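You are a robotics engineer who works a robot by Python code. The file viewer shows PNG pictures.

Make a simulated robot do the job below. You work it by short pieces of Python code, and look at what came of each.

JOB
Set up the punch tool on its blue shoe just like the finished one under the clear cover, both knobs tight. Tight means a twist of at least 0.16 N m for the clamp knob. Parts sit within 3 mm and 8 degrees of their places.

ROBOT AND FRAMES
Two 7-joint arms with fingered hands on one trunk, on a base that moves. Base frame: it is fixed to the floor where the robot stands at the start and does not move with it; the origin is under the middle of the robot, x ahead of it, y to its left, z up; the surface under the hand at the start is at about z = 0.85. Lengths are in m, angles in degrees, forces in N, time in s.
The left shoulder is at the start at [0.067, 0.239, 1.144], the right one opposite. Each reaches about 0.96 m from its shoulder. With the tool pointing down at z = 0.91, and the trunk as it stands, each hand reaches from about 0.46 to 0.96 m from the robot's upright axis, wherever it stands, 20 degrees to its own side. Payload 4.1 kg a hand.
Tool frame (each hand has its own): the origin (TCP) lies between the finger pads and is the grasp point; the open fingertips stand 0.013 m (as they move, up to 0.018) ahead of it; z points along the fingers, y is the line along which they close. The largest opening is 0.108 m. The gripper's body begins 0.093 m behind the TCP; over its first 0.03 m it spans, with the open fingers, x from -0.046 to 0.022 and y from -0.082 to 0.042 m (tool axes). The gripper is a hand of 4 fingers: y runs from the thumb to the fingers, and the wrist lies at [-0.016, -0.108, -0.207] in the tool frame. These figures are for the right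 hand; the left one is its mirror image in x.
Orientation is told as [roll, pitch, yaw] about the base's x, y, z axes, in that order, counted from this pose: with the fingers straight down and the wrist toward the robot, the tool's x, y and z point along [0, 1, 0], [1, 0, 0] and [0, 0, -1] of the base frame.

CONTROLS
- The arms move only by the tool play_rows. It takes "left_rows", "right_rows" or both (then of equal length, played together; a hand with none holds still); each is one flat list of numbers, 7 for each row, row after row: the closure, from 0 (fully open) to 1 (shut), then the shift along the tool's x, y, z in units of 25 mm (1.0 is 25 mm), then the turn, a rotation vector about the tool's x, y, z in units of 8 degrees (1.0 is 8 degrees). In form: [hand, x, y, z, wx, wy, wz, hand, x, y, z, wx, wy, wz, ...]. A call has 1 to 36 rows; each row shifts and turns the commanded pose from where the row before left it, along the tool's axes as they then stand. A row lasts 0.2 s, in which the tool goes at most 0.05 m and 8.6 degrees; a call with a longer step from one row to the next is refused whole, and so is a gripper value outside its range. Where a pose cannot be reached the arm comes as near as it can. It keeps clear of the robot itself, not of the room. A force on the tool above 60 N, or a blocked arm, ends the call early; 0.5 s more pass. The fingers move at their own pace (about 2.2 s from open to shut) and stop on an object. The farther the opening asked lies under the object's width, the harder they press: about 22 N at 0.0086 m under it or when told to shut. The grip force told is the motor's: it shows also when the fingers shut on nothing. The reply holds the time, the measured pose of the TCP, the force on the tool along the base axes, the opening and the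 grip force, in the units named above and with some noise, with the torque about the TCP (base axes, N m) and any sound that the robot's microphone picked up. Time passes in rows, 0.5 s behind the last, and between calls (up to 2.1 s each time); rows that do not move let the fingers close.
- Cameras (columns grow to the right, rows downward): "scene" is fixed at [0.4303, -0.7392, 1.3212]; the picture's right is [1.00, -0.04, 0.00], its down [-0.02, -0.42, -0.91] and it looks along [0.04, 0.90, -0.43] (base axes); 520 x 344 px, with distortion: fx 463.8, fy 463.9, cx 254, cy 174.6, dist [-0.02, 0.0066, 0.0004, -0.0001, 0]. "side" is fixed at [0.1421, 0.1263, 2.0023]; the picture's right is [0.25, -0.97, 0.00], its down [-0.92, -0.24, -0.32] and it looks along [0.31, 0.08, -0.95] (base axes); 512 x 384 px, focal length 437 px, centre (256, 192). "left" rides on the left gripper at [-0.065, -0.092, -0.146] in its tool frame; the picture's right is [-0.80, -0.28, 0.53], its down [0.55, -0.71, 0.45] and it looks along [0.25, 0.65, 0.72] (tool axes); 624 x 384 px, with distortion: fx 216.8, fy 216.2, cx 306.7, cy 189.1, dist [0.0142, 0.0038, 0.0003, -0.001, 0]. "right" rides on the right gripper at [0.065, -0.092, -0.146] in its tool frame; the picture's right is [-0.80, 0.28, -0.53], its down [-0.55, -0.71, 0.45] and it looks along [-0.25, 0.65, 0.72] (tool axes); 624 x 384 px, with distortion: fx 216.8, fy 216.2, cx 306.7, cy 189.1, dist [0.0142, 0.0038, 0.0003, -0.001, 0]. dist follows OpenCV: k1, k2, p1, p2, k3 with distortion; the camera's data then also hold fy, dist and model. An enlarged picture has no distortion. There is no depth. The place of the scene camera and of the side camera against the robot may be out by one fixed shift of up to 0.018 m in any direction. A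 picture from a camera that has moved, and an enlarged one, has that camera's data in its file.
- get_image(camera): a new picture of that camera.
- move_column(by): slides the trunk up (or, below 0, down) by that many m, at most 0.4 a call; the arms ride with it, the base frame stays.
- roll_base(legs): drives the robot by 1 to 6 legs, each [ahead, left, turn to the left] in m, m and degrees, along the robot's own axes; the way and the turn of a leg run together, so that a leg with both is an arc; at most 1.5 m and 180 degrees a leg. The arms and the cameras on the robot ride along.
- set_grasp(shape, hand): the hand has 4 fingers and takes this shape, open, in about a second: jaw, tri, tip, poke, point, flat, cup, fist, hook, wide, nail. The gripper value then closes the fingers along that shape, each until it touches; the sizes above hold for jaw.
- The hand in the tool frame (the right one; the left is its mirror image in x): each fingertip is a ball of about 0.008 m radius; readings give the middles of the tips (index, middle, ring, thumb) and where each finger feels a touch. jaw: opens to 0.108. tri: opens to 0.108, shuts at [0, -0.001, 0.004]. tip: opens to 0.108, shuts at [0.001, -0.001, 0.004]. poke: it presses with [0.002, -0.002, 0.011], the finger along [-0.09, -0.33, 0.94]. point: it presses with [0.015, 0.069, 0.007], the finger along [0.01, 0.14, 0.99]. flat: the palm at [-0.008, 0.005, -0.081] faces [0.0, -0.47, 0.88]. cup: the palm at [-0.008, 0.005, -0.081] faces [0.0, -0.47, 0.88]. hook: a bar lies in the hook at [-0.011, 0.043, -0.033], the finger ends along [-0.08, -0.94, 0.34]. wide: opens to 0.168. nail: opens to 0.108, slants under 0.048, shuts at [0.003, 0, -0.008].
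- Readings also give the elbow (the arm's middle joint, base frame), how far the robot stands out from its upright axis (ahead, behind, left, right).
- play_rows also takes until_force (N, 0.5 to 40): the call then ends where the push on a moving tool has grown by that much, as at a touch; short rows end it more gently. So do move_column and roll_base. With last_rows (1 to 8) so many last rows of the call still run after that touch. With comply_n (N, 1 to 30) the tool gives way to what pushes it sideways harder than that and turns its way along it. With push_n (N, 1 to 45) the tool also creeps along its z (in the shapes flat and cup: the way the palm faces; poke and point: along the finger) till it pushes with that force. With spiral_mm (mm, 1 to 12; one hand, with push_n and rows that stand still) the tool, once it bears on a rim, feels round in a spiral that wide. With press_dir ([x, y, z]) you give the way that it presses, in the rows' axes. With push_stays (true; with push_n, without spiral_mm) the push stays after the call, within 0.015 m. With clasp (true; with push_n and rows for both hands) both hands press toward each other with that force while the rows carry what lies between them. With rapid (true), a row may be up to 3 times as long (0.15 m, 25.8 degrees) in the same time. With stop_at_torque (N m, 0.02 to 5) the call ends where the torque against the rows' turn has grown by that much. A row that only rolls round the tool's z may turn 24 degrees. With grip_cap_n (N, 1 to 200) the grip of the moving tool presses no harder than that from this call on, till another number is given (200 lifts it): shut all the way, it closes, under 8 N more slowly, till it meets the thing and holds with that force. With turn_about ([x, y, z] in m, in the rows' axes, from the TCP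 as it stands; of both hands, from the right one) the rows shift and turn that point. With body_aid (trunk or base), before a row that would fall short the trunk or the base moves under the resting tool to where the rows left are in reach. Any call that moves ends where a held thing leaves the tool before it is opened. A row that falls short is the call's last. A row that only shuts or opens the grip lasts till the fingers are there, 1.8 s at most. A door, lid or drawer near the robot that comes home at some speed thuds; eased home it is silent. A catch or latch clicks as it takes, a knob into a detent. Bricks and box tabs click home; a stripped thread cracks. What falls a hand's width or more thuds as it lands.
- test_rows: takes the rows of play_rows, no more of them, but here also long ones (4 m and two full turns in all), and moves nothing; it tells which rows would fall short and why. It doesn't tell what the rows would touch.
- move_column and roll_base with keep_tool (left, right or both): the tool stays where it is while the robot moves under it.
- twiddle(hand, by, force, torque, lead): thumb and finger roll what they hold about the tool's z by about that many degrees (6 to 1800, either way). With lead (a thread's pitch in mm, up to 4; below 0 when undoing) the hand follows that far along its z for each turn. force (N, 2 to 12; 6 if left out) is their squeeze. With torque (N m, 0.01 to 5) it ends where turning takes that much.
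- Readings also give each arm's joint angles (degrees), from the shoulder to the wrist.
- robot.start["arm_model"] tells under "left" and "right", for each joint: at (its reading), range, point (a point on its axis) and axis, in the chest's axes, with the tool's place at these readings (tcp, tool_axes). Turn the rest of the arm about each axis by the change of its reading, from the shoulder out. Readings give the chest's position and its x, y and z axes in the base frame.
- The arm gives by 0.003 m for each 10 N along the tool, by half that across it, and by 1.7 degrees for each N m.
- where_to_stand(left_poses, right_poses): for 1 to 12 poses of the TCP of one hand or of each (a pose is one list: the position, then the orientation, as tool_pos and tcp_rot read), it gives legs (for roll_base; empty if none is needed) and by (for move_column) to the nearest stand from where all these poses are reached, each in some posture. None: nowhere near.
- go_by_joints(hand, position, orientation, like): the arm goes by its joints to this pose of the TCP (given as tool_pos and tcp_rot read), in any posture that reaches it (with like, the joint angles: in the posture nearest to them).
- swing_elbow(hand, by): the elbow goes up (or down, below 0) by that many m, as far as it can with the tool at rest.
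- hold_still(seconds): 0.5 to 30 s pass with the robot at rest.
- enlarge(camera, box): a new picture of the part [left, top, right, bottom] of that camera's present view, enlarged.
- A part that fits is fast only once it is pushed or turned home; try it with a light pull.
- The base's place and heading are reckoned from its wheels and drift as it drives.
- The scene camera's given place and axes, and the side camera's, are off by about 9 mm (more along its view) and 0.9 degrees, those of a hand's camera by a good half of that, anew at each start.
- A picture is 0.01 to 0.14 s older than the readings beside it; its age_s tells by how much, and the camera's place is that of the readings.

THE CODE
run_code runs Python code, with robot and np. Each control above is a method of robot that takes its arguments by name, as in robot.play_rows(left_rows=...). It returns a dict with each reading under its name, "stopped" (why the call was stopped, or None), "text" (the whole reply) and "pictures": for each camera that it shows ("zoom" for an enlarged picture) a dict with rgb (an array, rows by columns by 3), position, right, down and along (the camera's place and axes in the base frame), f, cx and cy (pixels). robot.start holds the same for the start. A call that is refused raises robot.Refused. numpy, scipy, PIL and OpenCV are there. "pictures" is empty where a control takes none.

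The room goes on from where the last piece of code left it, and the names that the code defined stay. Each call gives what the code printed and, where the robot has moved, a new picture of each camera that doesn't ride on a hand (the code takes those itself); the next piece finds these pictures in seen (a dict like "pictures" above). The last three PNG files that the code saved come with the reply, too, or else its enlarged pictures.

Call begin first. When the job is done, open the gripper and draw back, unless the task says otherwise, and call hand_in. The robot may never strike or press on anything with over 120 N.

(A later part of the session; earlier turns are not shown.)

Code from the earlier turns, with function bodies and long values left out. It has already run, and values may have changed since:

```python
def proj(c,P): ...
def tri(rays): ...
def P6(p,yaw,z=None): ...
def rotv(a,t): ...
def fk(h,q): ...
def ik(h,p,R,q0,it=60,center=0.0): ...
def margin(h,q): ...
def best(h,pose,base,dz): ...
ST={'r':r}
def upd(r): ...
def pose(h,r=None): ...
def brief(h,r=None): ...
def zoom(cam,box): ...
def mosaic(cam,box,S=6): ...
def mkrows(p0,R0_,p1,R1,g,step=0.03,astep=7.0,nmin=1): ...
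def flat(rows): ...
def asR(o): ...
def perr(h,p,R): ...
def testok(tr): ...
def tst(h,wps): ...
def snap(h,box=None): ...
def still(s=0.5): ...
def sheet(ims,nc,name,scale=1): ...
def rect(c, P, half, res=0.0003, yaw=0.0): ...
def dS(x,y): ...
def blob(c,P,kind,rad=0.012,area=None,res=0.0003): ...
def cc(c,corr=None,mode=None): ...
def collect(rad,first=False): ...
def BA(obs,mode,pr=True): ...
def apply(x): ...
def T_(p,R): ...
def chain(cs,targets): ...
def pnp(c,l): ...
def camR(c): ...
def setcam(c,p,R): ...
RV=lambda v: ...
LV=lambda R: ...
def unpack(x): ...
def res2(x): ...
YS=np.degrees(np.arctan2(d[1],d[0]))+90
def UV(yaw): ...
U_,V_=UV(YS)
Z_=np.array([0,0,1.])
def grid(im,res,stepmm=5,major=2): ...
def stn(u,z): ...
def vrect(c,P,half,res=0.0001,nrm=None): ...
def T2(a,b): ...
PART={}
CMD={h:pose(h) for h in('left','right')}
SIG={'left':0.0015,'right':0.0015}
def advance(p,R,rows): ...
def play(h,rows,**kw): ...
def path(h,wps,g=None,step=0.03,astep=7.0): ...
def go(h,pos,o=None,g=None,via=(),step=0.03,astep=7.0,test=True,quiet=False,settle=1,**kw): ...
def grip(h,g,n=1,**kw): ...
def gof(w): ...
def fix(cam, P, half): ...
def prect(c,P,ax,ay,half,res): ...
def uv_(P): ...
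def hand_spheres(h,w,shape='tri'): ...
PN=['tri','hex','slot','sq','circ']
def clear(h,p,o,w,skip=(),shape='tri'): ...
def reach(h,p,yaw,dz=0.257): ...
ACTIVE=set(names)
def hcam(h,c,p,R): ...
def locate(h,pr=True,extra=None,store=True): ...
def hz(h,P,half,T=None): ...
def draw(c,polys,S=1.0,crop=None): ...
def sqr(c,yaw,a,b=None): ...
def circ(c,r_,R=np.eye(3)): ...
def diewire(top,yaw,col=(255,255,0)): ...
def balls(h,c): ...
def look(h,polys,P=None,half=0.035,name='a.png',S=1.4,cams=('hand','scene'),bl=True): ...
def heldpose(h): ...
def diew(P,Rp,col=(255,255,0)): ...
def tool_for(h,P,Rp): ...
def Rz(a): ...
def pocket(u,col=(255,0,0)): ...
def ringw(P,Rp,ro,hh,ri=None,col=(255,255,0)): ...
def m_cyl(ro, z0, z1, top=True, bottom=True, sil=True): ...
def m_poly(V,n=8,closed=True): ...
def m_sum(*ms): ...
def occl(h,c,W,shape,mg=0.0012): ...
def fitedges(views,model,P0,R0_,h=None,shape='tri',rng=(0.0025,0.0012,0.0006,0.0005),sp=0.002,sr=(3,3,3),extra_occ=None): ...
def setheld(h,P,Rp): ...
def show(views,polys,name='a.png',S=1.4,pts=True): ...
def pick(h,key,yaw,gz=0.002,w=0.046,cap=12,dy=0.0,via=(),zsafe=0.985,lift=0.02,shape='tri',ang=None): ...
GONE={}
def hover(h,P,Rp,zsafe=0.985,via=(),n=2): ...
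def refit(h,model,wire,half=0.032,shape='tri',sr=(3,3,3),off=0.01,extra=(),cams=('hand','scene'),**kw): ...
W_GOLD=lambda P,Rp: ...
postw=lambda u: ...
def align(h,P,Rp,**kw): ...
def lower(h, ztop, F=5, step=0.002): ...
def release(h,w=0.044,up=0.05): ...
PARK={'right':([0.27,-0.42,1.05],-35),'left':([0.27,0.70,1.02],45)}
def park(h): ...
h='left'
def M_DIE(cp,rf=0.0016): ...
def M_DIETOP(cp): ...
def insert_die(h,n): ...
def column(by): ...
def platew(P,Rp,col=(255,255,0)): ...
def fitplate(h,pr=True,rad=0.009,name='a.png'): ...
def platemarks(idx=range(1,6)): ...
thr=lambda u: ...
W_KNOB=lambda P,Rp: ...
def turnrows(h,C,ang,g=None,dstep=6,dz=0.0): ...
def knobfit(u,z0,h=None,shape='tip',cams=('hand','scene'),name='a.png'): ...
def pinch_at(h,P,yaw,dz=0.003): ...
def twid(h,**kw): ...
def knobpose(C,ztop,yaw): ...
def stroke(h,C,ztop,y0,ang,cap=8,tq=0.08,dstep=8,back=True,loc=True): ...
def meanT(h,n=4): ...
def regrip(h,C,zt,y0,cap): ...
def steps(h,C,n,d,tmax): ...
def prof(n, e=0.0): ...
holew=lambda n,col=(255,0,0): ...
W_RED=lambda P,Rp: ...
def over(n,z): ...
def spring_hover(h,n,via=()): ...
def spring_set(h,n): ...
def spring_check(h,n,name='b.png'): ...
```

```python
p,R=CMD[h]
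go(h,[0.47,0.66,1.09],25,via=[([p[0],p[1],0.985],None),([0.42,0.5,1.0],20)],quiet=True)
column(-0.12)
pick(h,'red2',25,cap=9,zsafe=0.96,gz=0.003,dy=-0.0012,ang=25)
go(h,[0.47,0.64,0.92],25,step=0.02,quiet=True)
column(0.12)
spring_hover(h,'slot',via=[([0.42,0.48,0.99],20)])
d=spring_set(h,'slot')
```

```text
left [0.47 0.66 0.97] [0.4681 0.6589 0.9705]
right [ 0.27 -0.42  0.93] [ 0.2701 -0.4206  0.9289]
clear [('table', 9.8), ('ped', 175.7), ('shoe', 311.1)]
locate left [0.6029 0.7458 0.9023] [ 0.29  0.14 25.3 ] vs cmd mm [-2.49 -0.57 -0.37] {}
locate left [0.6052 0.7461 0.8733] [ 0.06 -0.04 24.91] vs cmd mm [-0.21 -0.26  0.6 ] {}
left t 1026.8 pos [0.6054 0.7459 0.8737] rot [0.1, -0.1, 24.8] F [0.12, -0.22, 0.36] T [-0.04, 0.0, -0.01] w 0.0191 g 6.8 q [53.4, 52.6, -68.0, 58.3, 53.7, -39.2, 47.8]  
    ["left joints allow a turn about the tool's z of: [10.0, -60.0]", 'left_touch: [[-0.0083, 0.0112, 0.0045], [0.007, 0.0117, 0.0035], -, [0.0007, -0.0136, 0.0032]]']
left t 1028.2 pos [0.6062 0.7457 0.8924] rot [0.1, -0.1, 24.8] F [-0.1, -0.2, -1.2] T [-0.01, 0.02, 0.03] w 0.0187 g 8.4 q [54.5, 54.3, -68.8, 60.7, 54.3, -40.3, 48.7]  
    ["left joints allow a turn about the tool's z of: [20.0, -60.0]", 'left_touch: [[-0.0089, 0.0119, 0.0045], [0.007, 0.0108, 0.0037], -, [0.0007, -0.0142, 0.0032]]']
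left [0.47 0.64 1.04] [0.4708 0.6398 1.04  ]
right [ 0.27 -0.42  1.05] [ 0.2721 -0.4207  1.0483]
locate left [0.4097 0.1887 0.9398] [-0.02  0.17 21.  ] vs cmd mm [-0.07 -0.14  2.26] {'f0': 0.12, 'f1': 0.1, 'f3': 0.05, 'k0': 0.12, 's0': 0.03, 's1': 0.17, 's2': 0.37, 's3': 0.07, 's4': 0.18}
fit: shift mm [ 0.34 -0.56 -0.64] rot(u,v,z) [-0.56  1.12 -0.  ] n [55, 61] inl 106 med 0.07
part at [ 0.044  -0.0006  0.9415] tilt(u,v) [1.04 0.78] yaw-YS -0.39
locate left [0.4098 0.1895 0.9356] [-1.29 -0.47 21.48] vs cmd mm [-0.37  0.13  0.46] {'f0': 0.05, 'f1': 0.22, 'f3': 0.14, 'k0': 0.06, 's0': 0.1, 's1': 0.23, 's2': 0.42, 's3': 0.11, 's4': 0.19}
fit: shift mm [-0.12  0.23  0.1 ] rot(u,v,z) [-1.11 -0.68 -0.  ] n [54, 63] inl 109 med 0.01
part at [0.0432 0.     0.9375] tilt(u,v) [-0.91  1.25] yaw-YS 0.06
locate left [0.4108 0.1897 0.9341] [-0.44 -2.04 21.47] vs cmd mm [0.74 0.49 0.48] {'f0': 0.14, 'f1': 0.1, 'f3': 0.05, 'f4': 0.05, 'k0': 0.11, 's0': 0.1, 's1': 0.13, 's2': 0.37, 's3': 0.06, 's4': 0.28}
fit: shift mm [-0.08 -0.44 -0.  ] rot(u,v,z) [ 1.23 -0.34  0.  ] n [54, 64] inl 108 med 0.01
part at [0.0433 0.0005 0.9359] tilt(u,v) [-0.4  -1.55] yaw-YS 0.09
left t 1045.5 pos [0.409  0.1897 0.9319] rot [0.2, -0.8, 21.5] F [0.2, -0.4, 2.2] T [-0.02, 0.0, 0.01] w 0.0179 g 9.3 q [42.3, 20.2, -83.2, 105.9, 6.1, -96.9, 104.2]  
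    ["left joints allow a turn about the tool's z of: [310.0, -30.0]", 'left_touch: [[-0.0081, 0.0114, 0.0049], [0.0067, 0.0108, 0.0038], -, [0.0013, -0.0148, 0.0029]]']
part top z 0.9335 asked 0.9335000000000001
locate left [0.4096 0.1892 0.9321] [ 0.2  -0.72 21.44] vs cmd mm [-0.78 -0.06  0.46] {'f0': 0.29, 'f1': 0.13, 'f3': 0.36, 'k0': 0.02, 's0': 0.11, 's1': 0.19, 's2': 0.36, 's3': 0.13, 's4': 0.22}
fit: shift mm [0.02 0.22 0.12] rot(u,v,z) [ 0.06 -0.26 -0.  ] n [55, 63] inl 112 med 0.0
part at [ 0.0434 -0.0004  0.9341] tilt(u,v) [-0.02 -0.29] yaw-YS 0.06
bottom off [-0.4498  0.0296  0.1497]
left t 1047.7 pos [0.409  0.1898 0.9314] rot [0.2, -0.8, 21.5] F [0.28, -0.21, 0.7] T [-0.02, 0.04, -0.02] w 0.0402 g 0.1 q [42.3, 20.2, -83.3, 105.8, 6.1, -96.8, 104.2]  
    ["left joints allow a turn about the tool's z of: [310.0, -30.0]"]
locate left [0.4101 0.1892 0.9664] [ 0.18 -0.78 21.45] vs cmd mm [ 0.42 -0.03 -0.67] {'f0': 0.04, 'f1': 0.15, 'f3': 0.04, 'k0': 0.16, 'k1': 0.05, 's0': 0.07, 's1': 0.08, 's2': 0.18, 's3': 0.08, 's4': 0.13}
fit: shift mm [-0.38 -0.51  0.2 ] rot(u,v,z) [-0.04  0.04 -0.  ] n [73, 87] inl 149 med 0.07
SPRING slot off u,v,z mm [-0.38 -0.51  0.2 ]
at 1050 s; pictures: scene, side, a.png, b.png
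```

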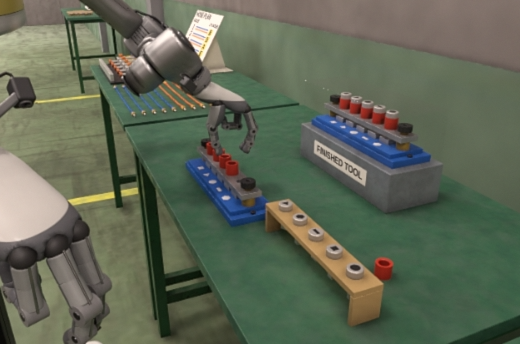

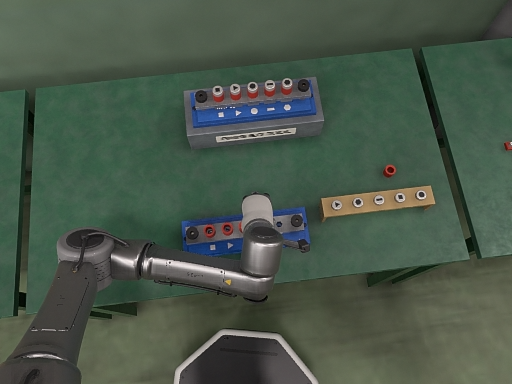

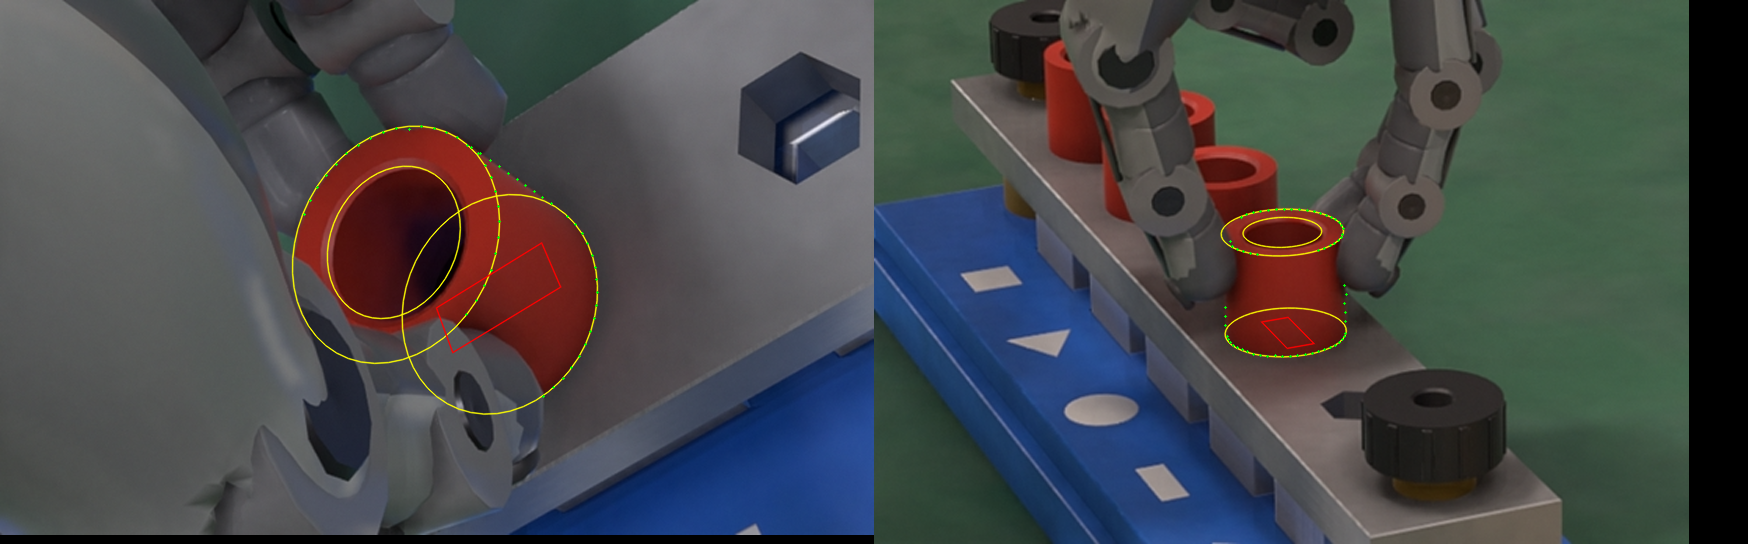

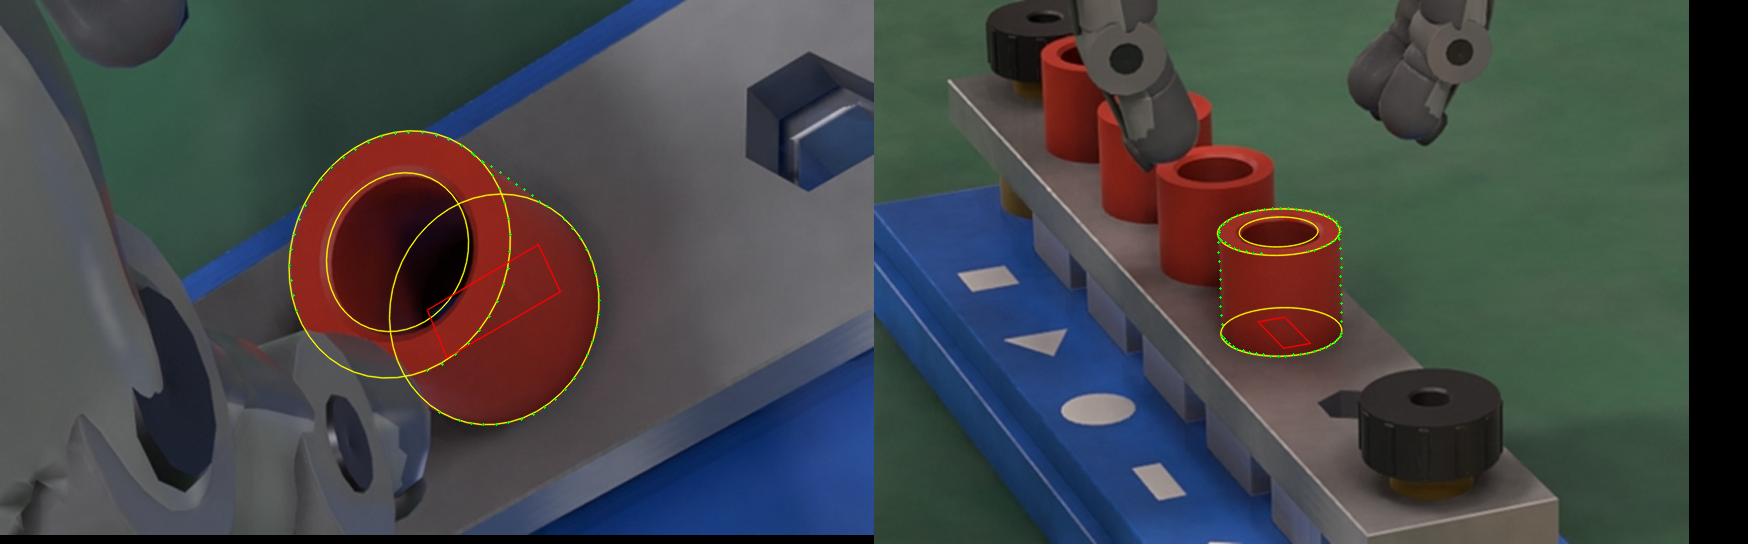

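```python
p,R=CMD['left'];go('left',*PARK['left'],via=[([p[0],p[1],0.99],None),([0.40,0.45,1.0],20)],quiet=True);brief('left')
h='right'
for yaw in(-20,0,21,45,60,80): print(yaw,clear(h,PART['redR']-Z_*0.003,yaw,0.044,('redR','table')),reach(h,PART['redR'],yaw))
```

```text
left t 1055.3 pos [0.2708 0.7014 1.0174] rot [-0.1, 0.5, 44.9] F [-0.1, 0.5, 1.0] T [0.01, 0.02, -0.01] w 0.0398 g 0.0 q [14.0, 91.8, -59.0, 125.5, 16.6, -57.1, 109.8]  
    ["left joints allow a turn about the tool's z of: [360.0, -90.0]"]
-20 [('rack', 26.8), ('p_sq', 35.6), ('p_slot', 41.5)] (51, [28, 28, -33, 71, 5, -64, 65])
0 [('rack', 19.3), ('p_sq', 25.1), ('p_slot', 42.6)] (57, [27, 34, -36, 74, 18, -53, 47])
21 [('rack', 16.4), ('p_sq', 22.2), ('p_circ', 39.9)] (63, [30, 40, -41, 74, 38, -43, 22])
45 [('rack', 19.9), ('p_sq', 31.0), ('p_circ', 32.5)] (66, [37, 45, -48, 68, 72, -39, -19])
60 [('rack', 25.5), ('p_circ', 34.0), ('p_sq', 40.6)] (56, [40, 42, -42, 59, 86, -49, -48])
80 [('rack', 36.0), ('p_circ', 42.7), ('p_sq', 50.9)] (33, [48, 33, -35, 36, 92, -66, -81])
at 1055 s; pictures: scene, side
```

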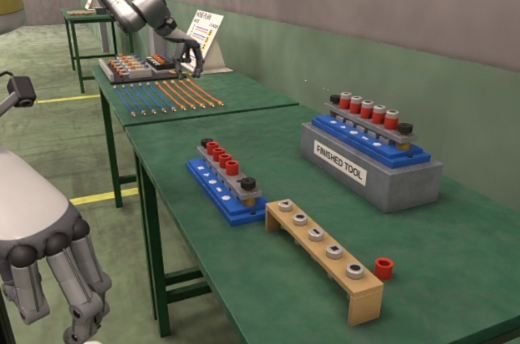

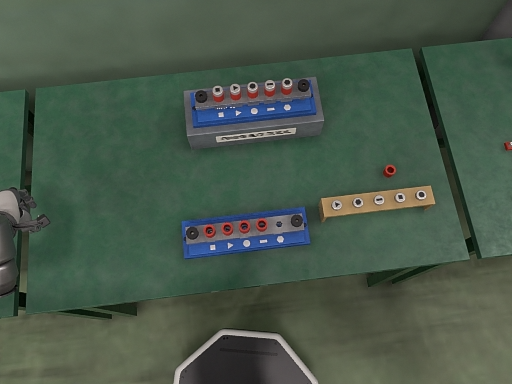

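```python
pick(h,'redR',5,w=0.044,cap=9,zsafe=0.985,gz=0.003,dy=0.0,ang=5,via=[([0.48,-0.25,1.02],0)])
spring_hover(h,'hex')
```

```text
clear [('table', 9.8), ('rack', 18.1), ('p_sq', 23.5)]
locate right [ 0.6598 -0.1077  0.9038] [-0.17 -0.15  5.32] vs cmd mm [0.6  2.53 1.13] {}
locate right [ 0.6588 -0.11    0.8726] [ 0.26 -0.14  5.16] vs cmd mm [-0.37  0.19 -0.15] {}
right t 1065.3 pos [ 0.6591 -0.1101  0.8721] rot [0.4, -0.2, 5.2] F [0.06, 0.02, 0.12] T [0.0, 0.03, -0.01] w 0.0198 g 7.7 q [28.8, 40.8, -45.5, 76.0, 23.2, -45.9, 49.2]  
    ["right joints allow a turn about the tool's z of: [100.0, -30.0]", 'right_touch: [[0.0068, 0.0119, 0.0046], [-0.007, 0.0122, 0.0047], -, [-0.0011, -0.0139, 0.0024]]']
right t 1066.8 pos [ 0.6579 -0.1103  0.8927] rot [0.4, -0.2, 5.2] F [-0.8, -0.1, -0.1] T [-0.03, -0.04, 0.01] w 0.0179 g 8.5 q [29.3, 42.7, -45.9, 79.1, 24.2, -48.0, 50.2]  
    ["right joints allow a turn about the tool's z of: [110.0, -40.0]", 'right_touch: [[0.0072, 0.0131, 0.0046], [-0.0071, 0.0123, 0.0038], -, [-0.0009, -0.0142, 0.0031]]']
locate right [0.4256 0.1482 0.9371] [ 0.16  0.13 21.37] vs cmd mm [1.03 0.35 0.37] {'f0': 0.03, 'f1': 0.27, 's0': 0.1, 's1': 0.12, 's2': 0.12, 's3': 0.25, 's4': 0.22}
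fit: shift mm [ 0.48 -1.01  1.1 ] rot(u,v,z) [-2.18 -1.   -0.  ] n [57, 53] inl 101 med 0.01
part at [0.0881 0.0002 0.9414] tilt(u,v) [-1.09  2.45] yaw-YS -0.31
at 1073 s; pictures: scene, side, a.png
```

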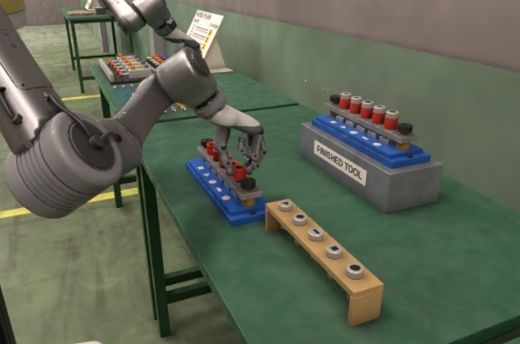

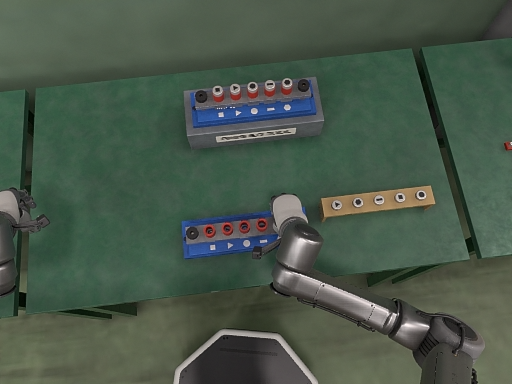

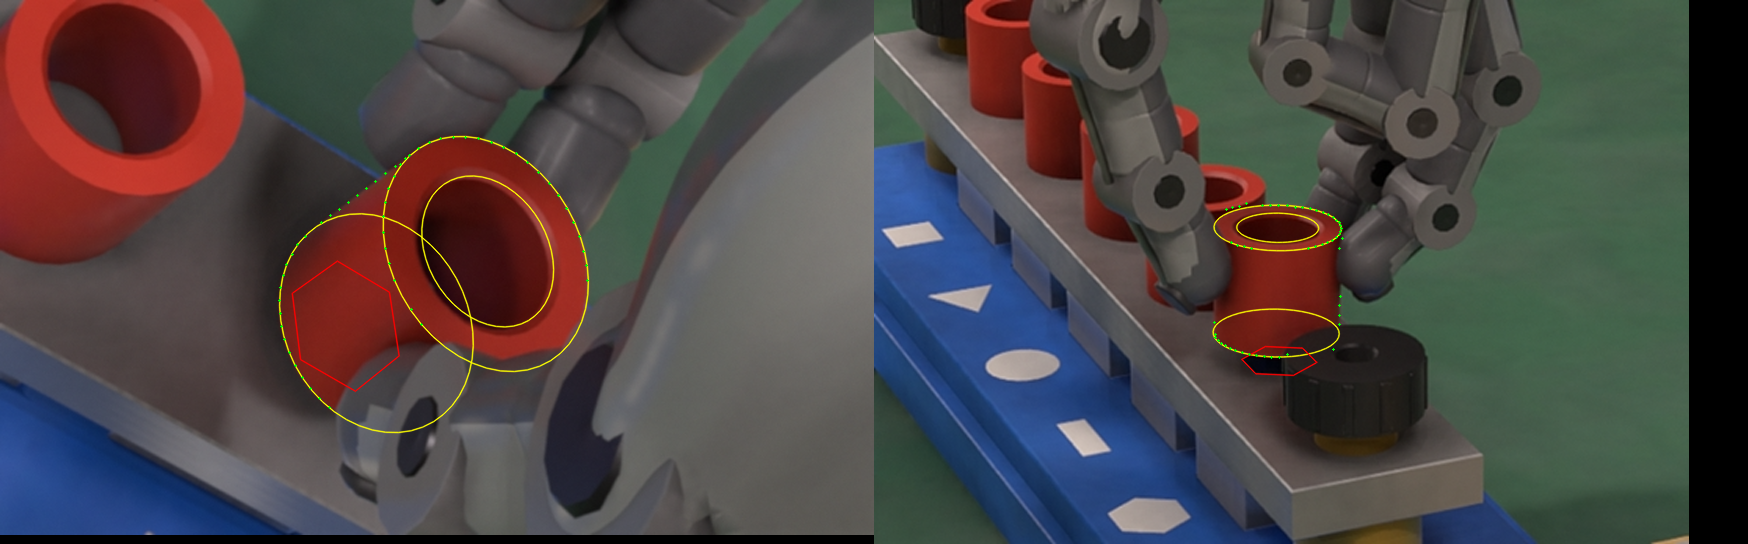

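```python
d=spring_set(h,'hex')
```

```text
locate right [0.4244 0.1488 0.9324] [ 1.29 -2.28 21.63] vs cmd mm [-1.11 -0.03 -0.28] {'f0': 0.03, 'f1': 0.35, 's0': 0.13, 's1': 0.07, 's2': 0.05, 's3': 0.61, 's4': 0.2}
fit: shift mm [ 0.23 -0.32 -0.03] rot(u,v,z) [ 0.73  1.38 -0.  ] n [57, 62] inl 116 med 0.01
part at [ 0.0875 -0.0012  0.9366] tilt(u,v) [ 1.41 -0.69] yaw-YS -0.01
locate right [0.4267 0.1493 0.9316] [-0.2  -1.59 21.7 ] vs cmd mm [1.01 0.27 0.44] {'f0': 0.04, 'f1': 0.16, 's0': 0.14, 's1': 0.04, 's2': 0.1, 's3': 0.39, 's4': 0.23}
fit: shift mm [ 0.01 -0.07 -0.43] rot(u,v,z) [ 1.36 -0.49  0.  ] n [53, 56] inl 104 med 0.01
part at [0.0877 0.0011 0.9354] tilt(u,v) [-0.57 -1.37] yaw-YS 0.02
right t 1078.8 pos [0.4258 0.1488 0.9301] rot [0.5, -0.7, 21.7] F [-0.9, -0.3, -0.1] T [-0.03, 0.01, -0.03] w 0.019 g 8.9 q [23.9, 30.1, -62.9, 113.6, 1.4, -76.1, 63.7] STOP: stopped in row 4 (right hand): the force on the tool changed by as much as was asked; the commanded pose now lies on the row's line, as far along as the tool got
    ["right joints allow a turn about the tool's z of: [70.0, -300.0]", "stopped in row 4 (right hand): the force on the tool changed by as much as was asked; the commanded pose now lies on the row's line, as far along as the tool got", 'right_touch: [[0.0071, 0.0105, 0.0048], [-0.0077, 0.0126, 0.0036], -, [-0.0017, -0.0147, 0.0029]]']
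part top z 0.9339 asked 0.9335000000000001
locate right [0.4248 0.1496 0.9304] [ 0.48 -0.56 21.65] vs cmd mm [-0.88  0.52  0.27] {'f0': 0.17, 'f1': 0.22, 'f3': 0.32, 's0': 0.18, 's1': 0.04, 's2': 0.1, 's3': 0.39, 's4': 0.21}
fit: shift mm [0.02 0.05 0.01] rot(u,v,z) [-0.09 -0.16 -0.  ] n [54, 54] inl 101 med 0.01
part at [ 0.0868 -0.0005  0.9342] tilt(u,v) [-0.06 -0.24] yaw-YS -0.02
bottom off [-0.7333  0.5181  0.2519]
right t 1081.1 pos [0.4257 0.1488 0.9302] rot [0.5, -0.7, 21.7] F [-0.17, 0.02, 0.02] T [-0.03, 0.02, -0.03] w 0.04 g 0.2 q [23.9, 30.1, -62.9, 113.6, 1.4, -76.1, 63.7]  
    ["right joints allow a turn about the tool's z of: [70.0, -300.0]"]
locate right [0.4251 0.1495 0.9656] [ 0.51 -0.55 21.69] vs cmd mm [ 0.31 -0.08  0.25] {'f0': 0.02, 'f1': 0.13, 's0': 0.07, 's1': 0.07, 's2': 0.12, 's3': 0.08, 's4': 0.22}
fit: shift mm [-0.56 -0.41  0.3 ] rot(u,v,z) [ 0.05  0.02 -0.  ] n [75, 82] inl 148 med 0.0
SPRING hex off u,v,z mm [-0.56 -0.41  0.3 ]
at 1084 s; pictures: scene, side, a.png, b.png
```

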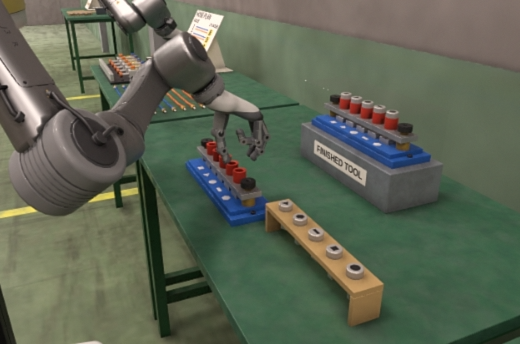

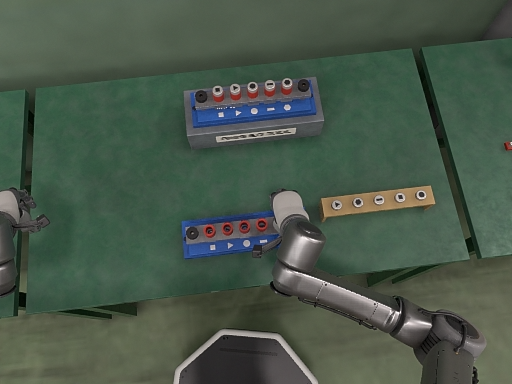

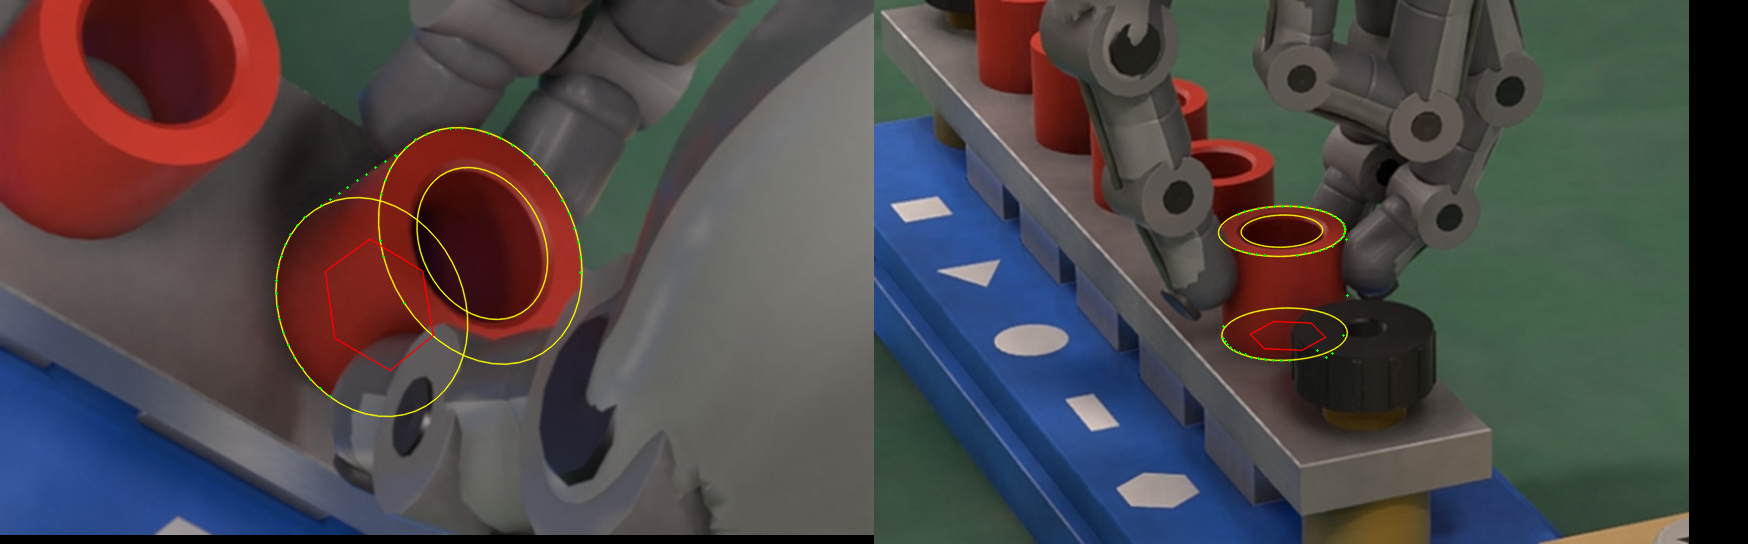

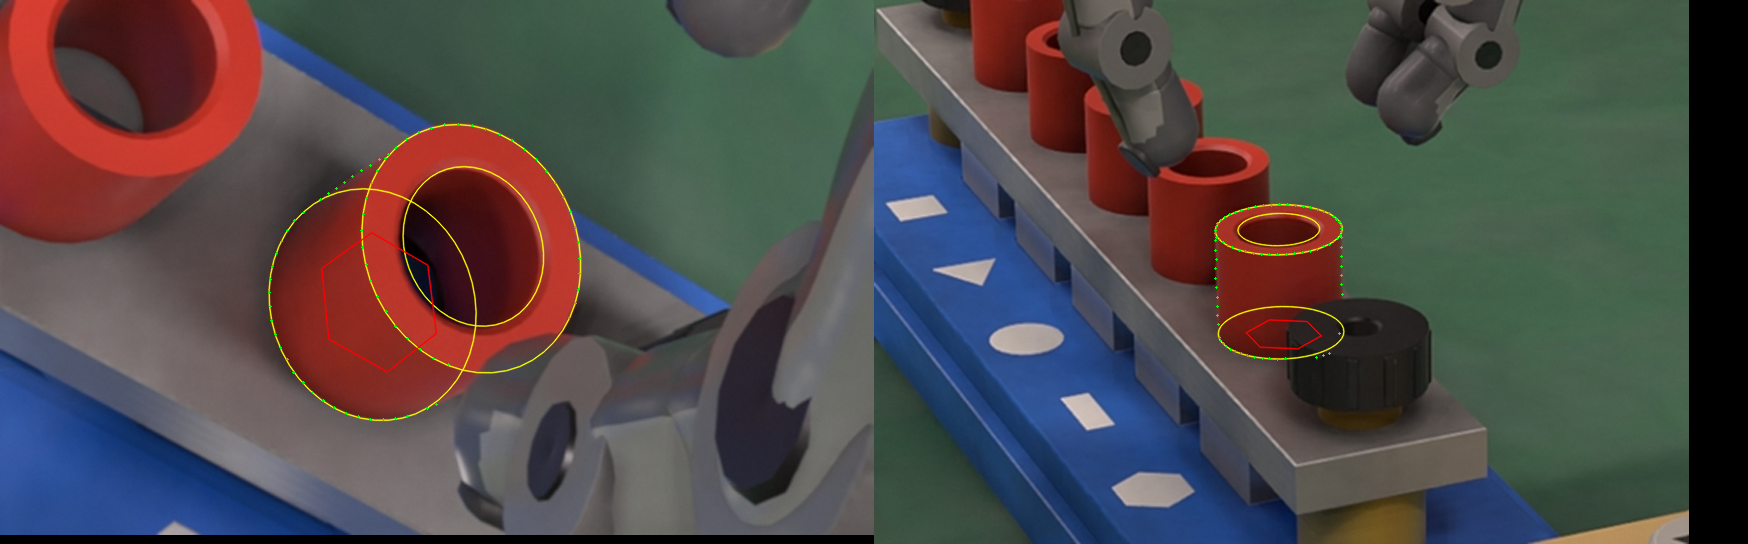

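```python
KIDX={n:i for i,n in enumerate(PN)}
def punch_approach(h,n,yaw=None):
    yaw=YS if yaw is None else yaw
    P=PART['p_'+n];R=asR(yaw);tp=P+Z_*0.0012+R[:,1]*0.0005
    p0=CMD[h][0]
    go(h,tp+Z_*0.025,yaw,g=gof(0.040),via=[([p0[0],p0[1],max(p0[2],0.985)],None),([tp[0],tp[1],0.985],yaw)],quiet=True);locate(h)
    go(h,tp+Z_*0.004,yaw,step=0.006,quiet=True,test=False,until_force=5);locate(h)
    go(h,tp+Z_*0.003,yaw,quiet=True,test=False)
    p,R=CMD[h]
    r=go(h,p-Z_*0.006,step=0.0005,until_force=2,test=False);CMD[h]=(np.r_[p[:2],CMD[h][0][2]],R);SIG[h]=0.001
    locate(h);print('tool over head top',(CMD[h][0]-P)*1000)
def punchw(n,L=0.053,col=(255,255,0)):
    def f(P,Rp):
        pr=prof(n);a=P+np.vstack([pr,pr[:1]])@Rp.T;b=a-Rp[:,2]*L
        out=[(circ(P-Rp[:,2]*0.0015,0.013,Rp),col),(circ(P-Rp[:,2]*0.012,0.013,Rp),col),(a,col),(b,col)]
        if n!='circ': out+=[(np.array([x-Rp[:,2]*0.012,y]),col) for x,y in zip(a,b)]
        return out
    return f
punch_approach(h,'circ')
look(h,punchw('circ')(PART['p_circ'],Rz(YS)),half=0.03)
```

```text
locate right [ 0.5907 -0.1892  0.9482] [ 0.01 -0.1  21.42] vs cmd mm [ 0.89 -1.73 -0.69] {'k1': 0.06, 'k2': 0.09, 'k3': 0.08, 'k4': 0.02}
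locate right [ 0.5887 -0.1862  0.9283] [-0.09 -0.06 21.35] vs cmd mm [-1.16  1.26  0.44] {'k1': 0.09, 'k2': 0.15, 'k3': 0.18, 'k4': 0.21}
right t 1094.4 pos [ 0.5902 -0.1875  0.9204] rot [0.2, -0.1, 21.4] F [-0.3, 0.0, 1.9] T [-0.03, 0.02, -0.01] w 0.0402 g 0.0 q [21.7, 60.6, -46.8, 94.1, 39.9, -37.2, 33.2] STOP: stopped in row 14 (right hand): the force on the tool changed by as much as was asked; the commanded pose now lies on the row's line, as far along as the tool got
    ["right joints allow a turn about the tool's z of: [180.0, -20.0]", "stopped in row 14 (right hand): the force on the tool changed by as much as was asked; the commanded pose now lies on the row's line, as far along as the tool got", 'right_touch: [-, [-0.0101, 0.0253, 0.0102], -, [-0.0022, -0.0254, 0.0092]]']
locate right [ 0.5904 -0.1874  0.9201] [ 0.03 -0.01 21.43] vs cmd mm [ 0.56  0.11 -0.3 ] {'k1': 0.08, 'k2': 0.13, 'k3': 0.11, 'k4': 0.11}
tool over head top [ 1.0248  0.2894 -2.5803]
at 1095 s; pictures: scene, side, a.png
```

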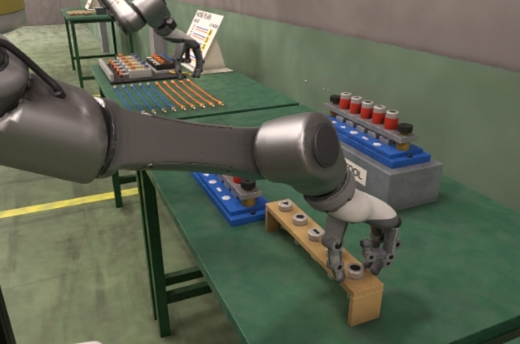

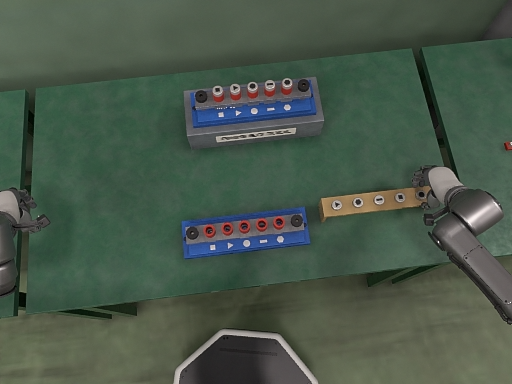

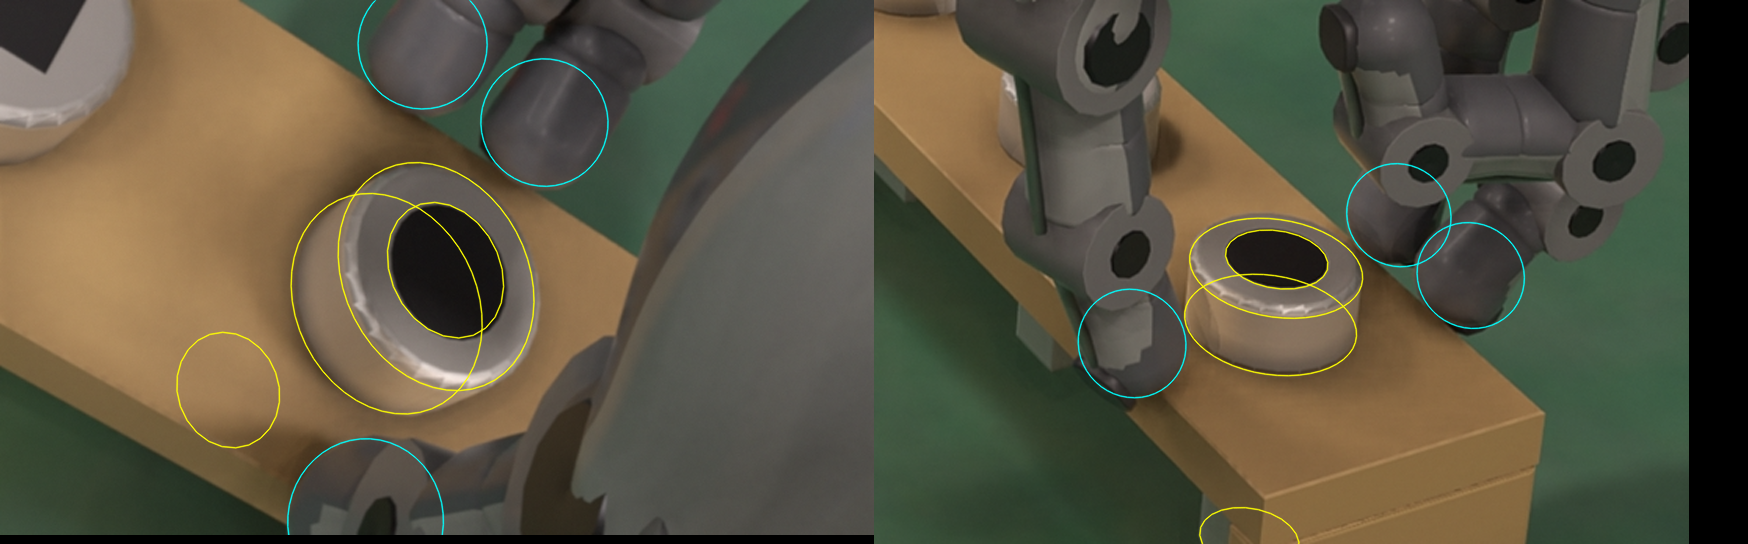

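```python
def punch_grip(h,n,cap=9,dz=0.0005):
    P=PART['p_'+n];R=asR(YS);tp=P+Z_*dz+R[:,1]*0.0005
    go(h,tp,YS,quiet=True,test=False,step=0.002);locate(h)
    if np.linalg.norm(tp-CMD[h][0])>0.0005: go(h,tp,YS,quiet=True,test=False);locate(h)
    grip(h,1.0,6,grip_cap_n=cap);brief(h)
    ACTIVE.discard('k%d'%KIDX[n]);setheld(h,P,Rz(YS))
    p,R=CMD[h];r=go(h,p+Z_*0.008,step=0.002,test=False,until_force=5)
    if r['stopped']: return False
    r=go(h,p+Z_*0.055,step=0.004,test=False,until_force=5)
    GONE['p_'+n]=PART.pop('p_'+n);return not r['stopped']
ok=punch_grip(h,'circ');locate(h);brief(h)
P,Rp=heldpose(h);look(h,punchw('circ')(P,Rp),P=P-Z_*0.025,half=0.04,bl=False)
```

```text
locate right [ 0.5901 -0.1874  0.9236] [-0.06 -0.07 21.35] vs cmd mm [0.29 0.08 0.46] {'k1': 0.08, 'k2': 0.14, 'k3': 0.09, 'k4': 0.15}
locate right [ 0.5892 -0.1879  0.9228] [-0.05 -0.06 21.38] vs cmd mm [-0.66 -0.4  -0.39] {'k1': 0.08, 'k2': 0.14, 'k3': 0.08, 'k4': 0.13}
right t 1099.2 pos [ 0.5893 -0.1883  0.9234] rot [0.1, 0.1, 21.4] F [-1.57, -0.88, 1.7] T [0.04, 0.01, 0.0] w 0.0229 g 9.2 q [21.6, 61.1, -46.8, 94.7, 40.3, -37.6, 33.4]  
    ["right joints allow a turn about the tool's z of: [180.0, -20.0]", 'right_touch: [[0.0062, 0.0137, 0.0037], -, -, [0.0011, -0.0107, 0.0038]]']
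right t 1100.9 pos [ 0.5882 -0.1879  0.9304] rot [0.2, -0.2, 21.4] F [-3.4, -0.8, -1.7] T [0.02, -0.01, 0.02] w 0.0182 g 9.0 q [21.6, 61.6, -46.4, 95.7, 40.3, -38.0, 33.7]  
    ["right joints allow a turn about the tool's z of: [180.0, -20.0]", 'right_touch: [[0.0073, 0.0133, 0.0063], -, -, [0.0006, -0.0104, 0.0052]]']
right t 1102.0 pos [ 0.5893 -0.1883  0.9367] rot [0.1, -0.1, 21.5] F [-0.5, -0.4, -0.1] T [0.01, 0.02, -0.02] w 0.0096 g 0.0 q [21.8, 62.1, -46.1, 96.6, 40.6, -38.7, 33.9] STOP: stopped in row 4 (right hand): the held thing left the tool; the commanded pose is now the measured one
    ["right joints allow a turn about the tool's z of: [190.0, -20.0]", 'stopped in row 4 (right hand): the held thing left the tool; the commanded pose is now the measured one']
locate right [ 0.5895 -0.1865  0.9369] [ 0.01 -0.14 21.41] vs cmd mm [0.24 1.79 0.24] {'k1': 0.08, 'k2': 0.11, 'k3': 0.06}
right t 1102.8 pos [ 0.5894 -0.1884  0.9366] rot [0.1, -0.2, 21.4] F [0.34, -0.03, -0.13] T [0.05, 0.0, -0.01] w 0.0 g 1.7 q [21.8, 62.1, -46.1, 96.6, 40.6, -38.7, 33.9]
at 1103 s; pictures: scene, side, a.png
```

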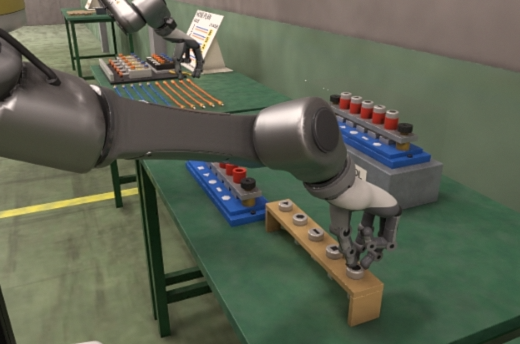

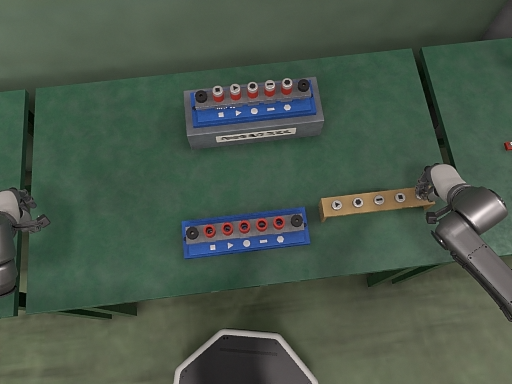

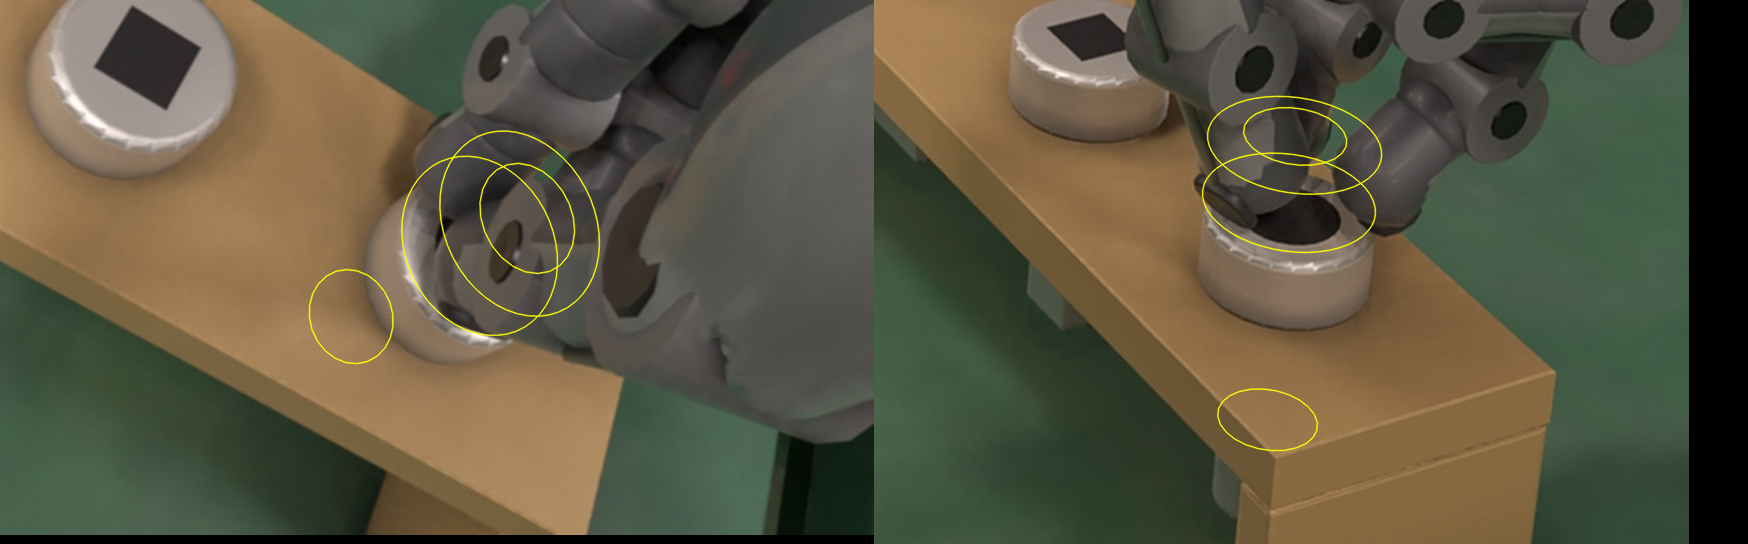

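```python
PART['p_circ']=GONE.pop('p_circ');ACTIVE.add('k4')
p,R=CMD[h];go(h,p+Z_*0.012,quiet=True,test=False);grip(h,gof(0.035),2);brief(h);print(ST['r']['right_fingertips'])
def punch_down(h,n,dy=0.0):
    P=PART['p_'+n];R=asR(YS);tp=P+R[:,1]*dy
    locate(h);go(h,tp+Z_*0.015,YS,quiet=True,test=False,step=0.006);locate(h)
    go(h,tp+Z_*0.004,YS,step=0.004,quiet=True,test=False,until_force=4);locate(h)
    go(h,tp+Z_*0.003,YS,quiet=True,test=False)
    p,R=CMD[h]
    r=go(h,p-Z_*0.005,step=0.0004,until_force=1.5,test=False);CMD[h]=(np.r_[p[:2],CMD[h][0][2]],R);SIG[h]=0.001
    locate(h);brief(h);d=CMD[h][0]-P;print('tool over head top (u,v,z)',np.round(np.array([d@U_,d@V_,d[2]])*1000,2))
punch_down(h,'circ')
look(h,punchw('circ')(PART['p_circ'],Rz(YS)),half=0.03)
```

```text
right t 1105.0 pos [ 0.5894 -0.1874  0.9493] rot [0.1, -0.2, 21.4] F [0.0, 0.06, 0.19] T [-0.03, 0.01, 0.0] w 0.0326 g 0.1 q [22.1, 63.3, -45.7, 98.1, 41.4, -39.7, 34.2]  
    ["right joints allow a turn about the tool's z of: [190.0, -20.0]"]
[[0.0089, 0.0247, 0.0048], [-0.0093, 0.0248, 0.0038], [-0.0265, -0.0082, -0.0601], [-0.0017, -0.0249, 0.0031]]
locate right [ 0.5895 -0.187   0.9491] [ 0.03 -0.18 21.35] vs cmd mm [-0.06 -0.51  0.21] {'k1': 0.1, 'k2': 0.1, 'k3': 0.18, 'k4': 0.47}
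locate right [ 0.5896 -0.1873  0.938 ] [-0.06 -0.09 21.37] vs cmd mm [0.2  0.36 0.31] {'k1': 0.1, 'k2': 0.17, 'k3': 0.15, 'k4': 0.82}
locate right [ 0.5894 -0.1882  0.9265] [-0.05  0.1  21.6 ] vs cmd mm [-0.01 -0.54 -0.22] {'k1': 0.1, 'k2': 0.16, 'k3': 0.1, 'k4': 0.82}
right t 1111.7 pos [ 0.5896 -0.188   0.9227] rot [0.2, 0.0, 21.7] F [-0.4, -0.4, 1.4] T [-0.04, 0.0, 0.01] w 0.0332 g 0.1 q [21.6, 60.9, -46.5, 94.7, 40.4, -37.6, 32.9] STOP: stopped in row 12 (right hand): the force on the tool changed by as much as was asked; the commanded pose now lies on the row's line, as far along as the tool got
    ["right joints allow a turn about the tool's z of: [180.0, -20.0]", "stopped in row 12 (right hand): the force on the tool changed by as much as was asked; the commanded pose now lies on the row's line, as far along as the tool got", 'right_touch: [-, [-0.0138, 0.0226, 0.0127], -, -]']
locate right [ 0.5892 -0.1871  0.9236] [-0.06  0.03 21.6 ] vs cmd mm [-0.2   0.56  0.86] {'k1': 0.1, 'k2': 0.14, 'k3': 0.14, 'k4': 0.77}
right t 1112.2 pos [ 0.5896 -0.188   0.9227] rot [0.2, 0.0, 21.7] F [0.27, -0.52, 1.16] T [0.03, -0.02, -0.01] w 0.0331 g 0.2 q [21.6, 60.9, -46.5, 94.7, 40.3, -37.6, 32.9]  
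    ['right_touch: [-, [-0.013, 0.0233, 0.0132], -, -]']
tool over head top (u,v,z) [-0.6   0.02  0.88]
at 1112 s; pictures: scene, side, a.png
```

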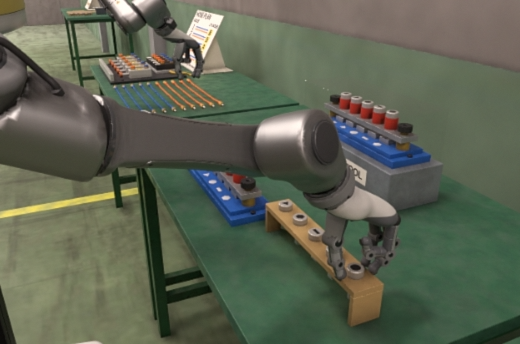

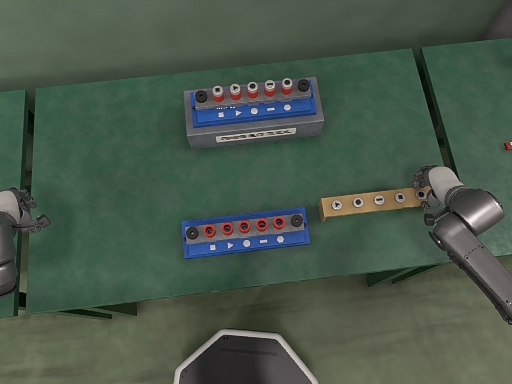

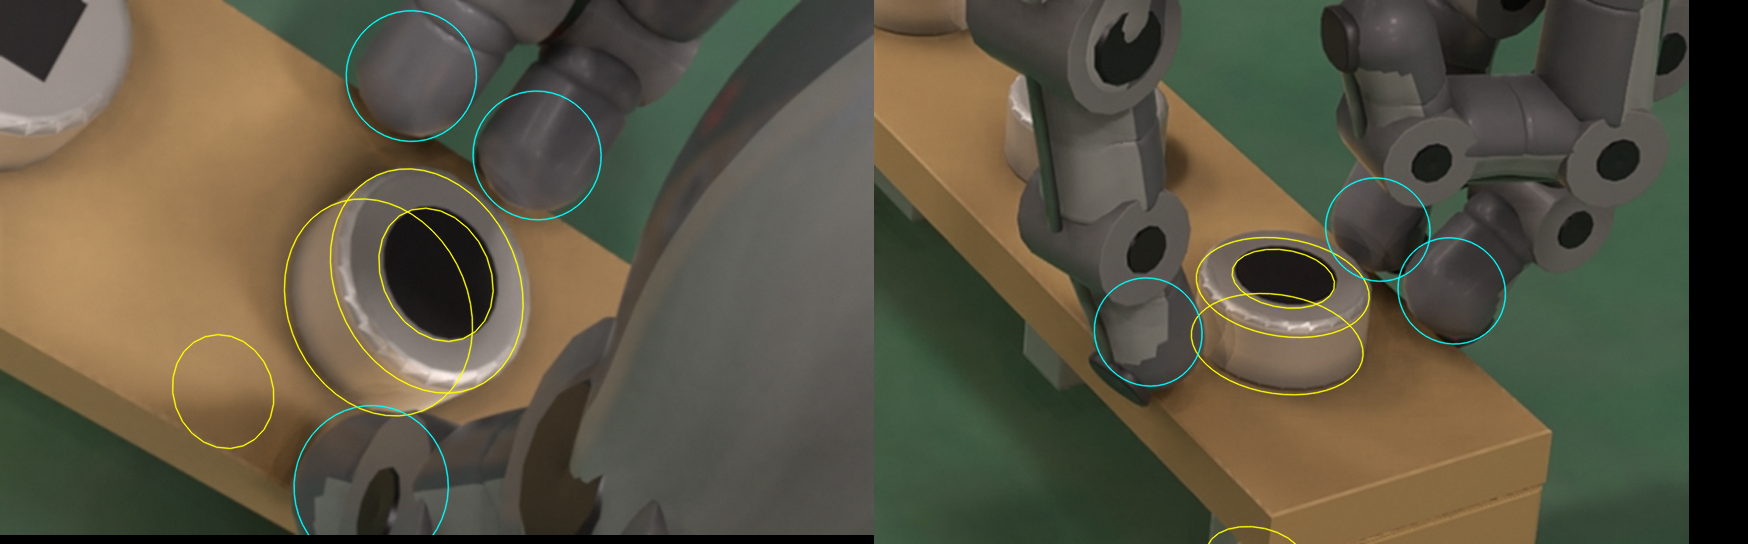

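```python
p,R=CMD[h];go(h,p+Z_*0.0007+U_*0.0006,quiet=True,test=False)
grip(h,1.0,6,grip_cap_n=9);brief(h);print(ST['r']['right_fingertips'])
still(1.0);brief(h);locate(h)
look(h,punchw('circ')(PART['p_circ'],Rz(YS)),half=0.03)
```

```text
right t 1114.8 pos [ 0.5905 -0.1874  0.9232] rot [0.2, 0.0, 21.7] F [0.08, -0.2, 0.61] T [0.05, -0.01, -0.01] w 0.0171 g 9.0 q [21.6, 61.0, -46.5, 94.7, 40.5, -37.6, 32.8]  
    ["right joints allow a turn about the tool's z of: [180.0, -20.0]", 'right_touch: [[0.0074, 0.0117, 0.0061], [-0.0058, 0.0113, 0.0043], -, [0.0004, -0.0132, 0.0031]]']
[[0.0096, 0.0162, 0.0049], [-0.0094, 0.0164, 0.0038], [-0.0271, -0.0064, -0.0701], [-0.0007, -0.019, 0.0039]]
right t 1115.8 pos [ 0.5905 -0.1874  0.9232] rot [0.2, 0.0, 21.7] F [0.35, -0.11, 0.02] T [0.0, 0.02, 0.04] w 0.0171 g 8.3 q [21.6, 61.0, -46.5, 94.7, 40.5, -37.6, 32.8]  
    ['right_touch: [[0.0073, 0.011, 0.0054], [-0.006, 0.0109, 0.0038], -, [-0.0011, -0.0131, 0.0028]]']
locate right [ 0.5891 -0.1877  0.924 ] [-0.1   0.07 21.6 ] vs cmd mm [-0.28 -0.03 -0.26] {'k1': 0.11, 'k2': 0.17, 'k3': 0.1, 'k4': 1.12}
at 1116 s; pictures: scene, side, a.png
```

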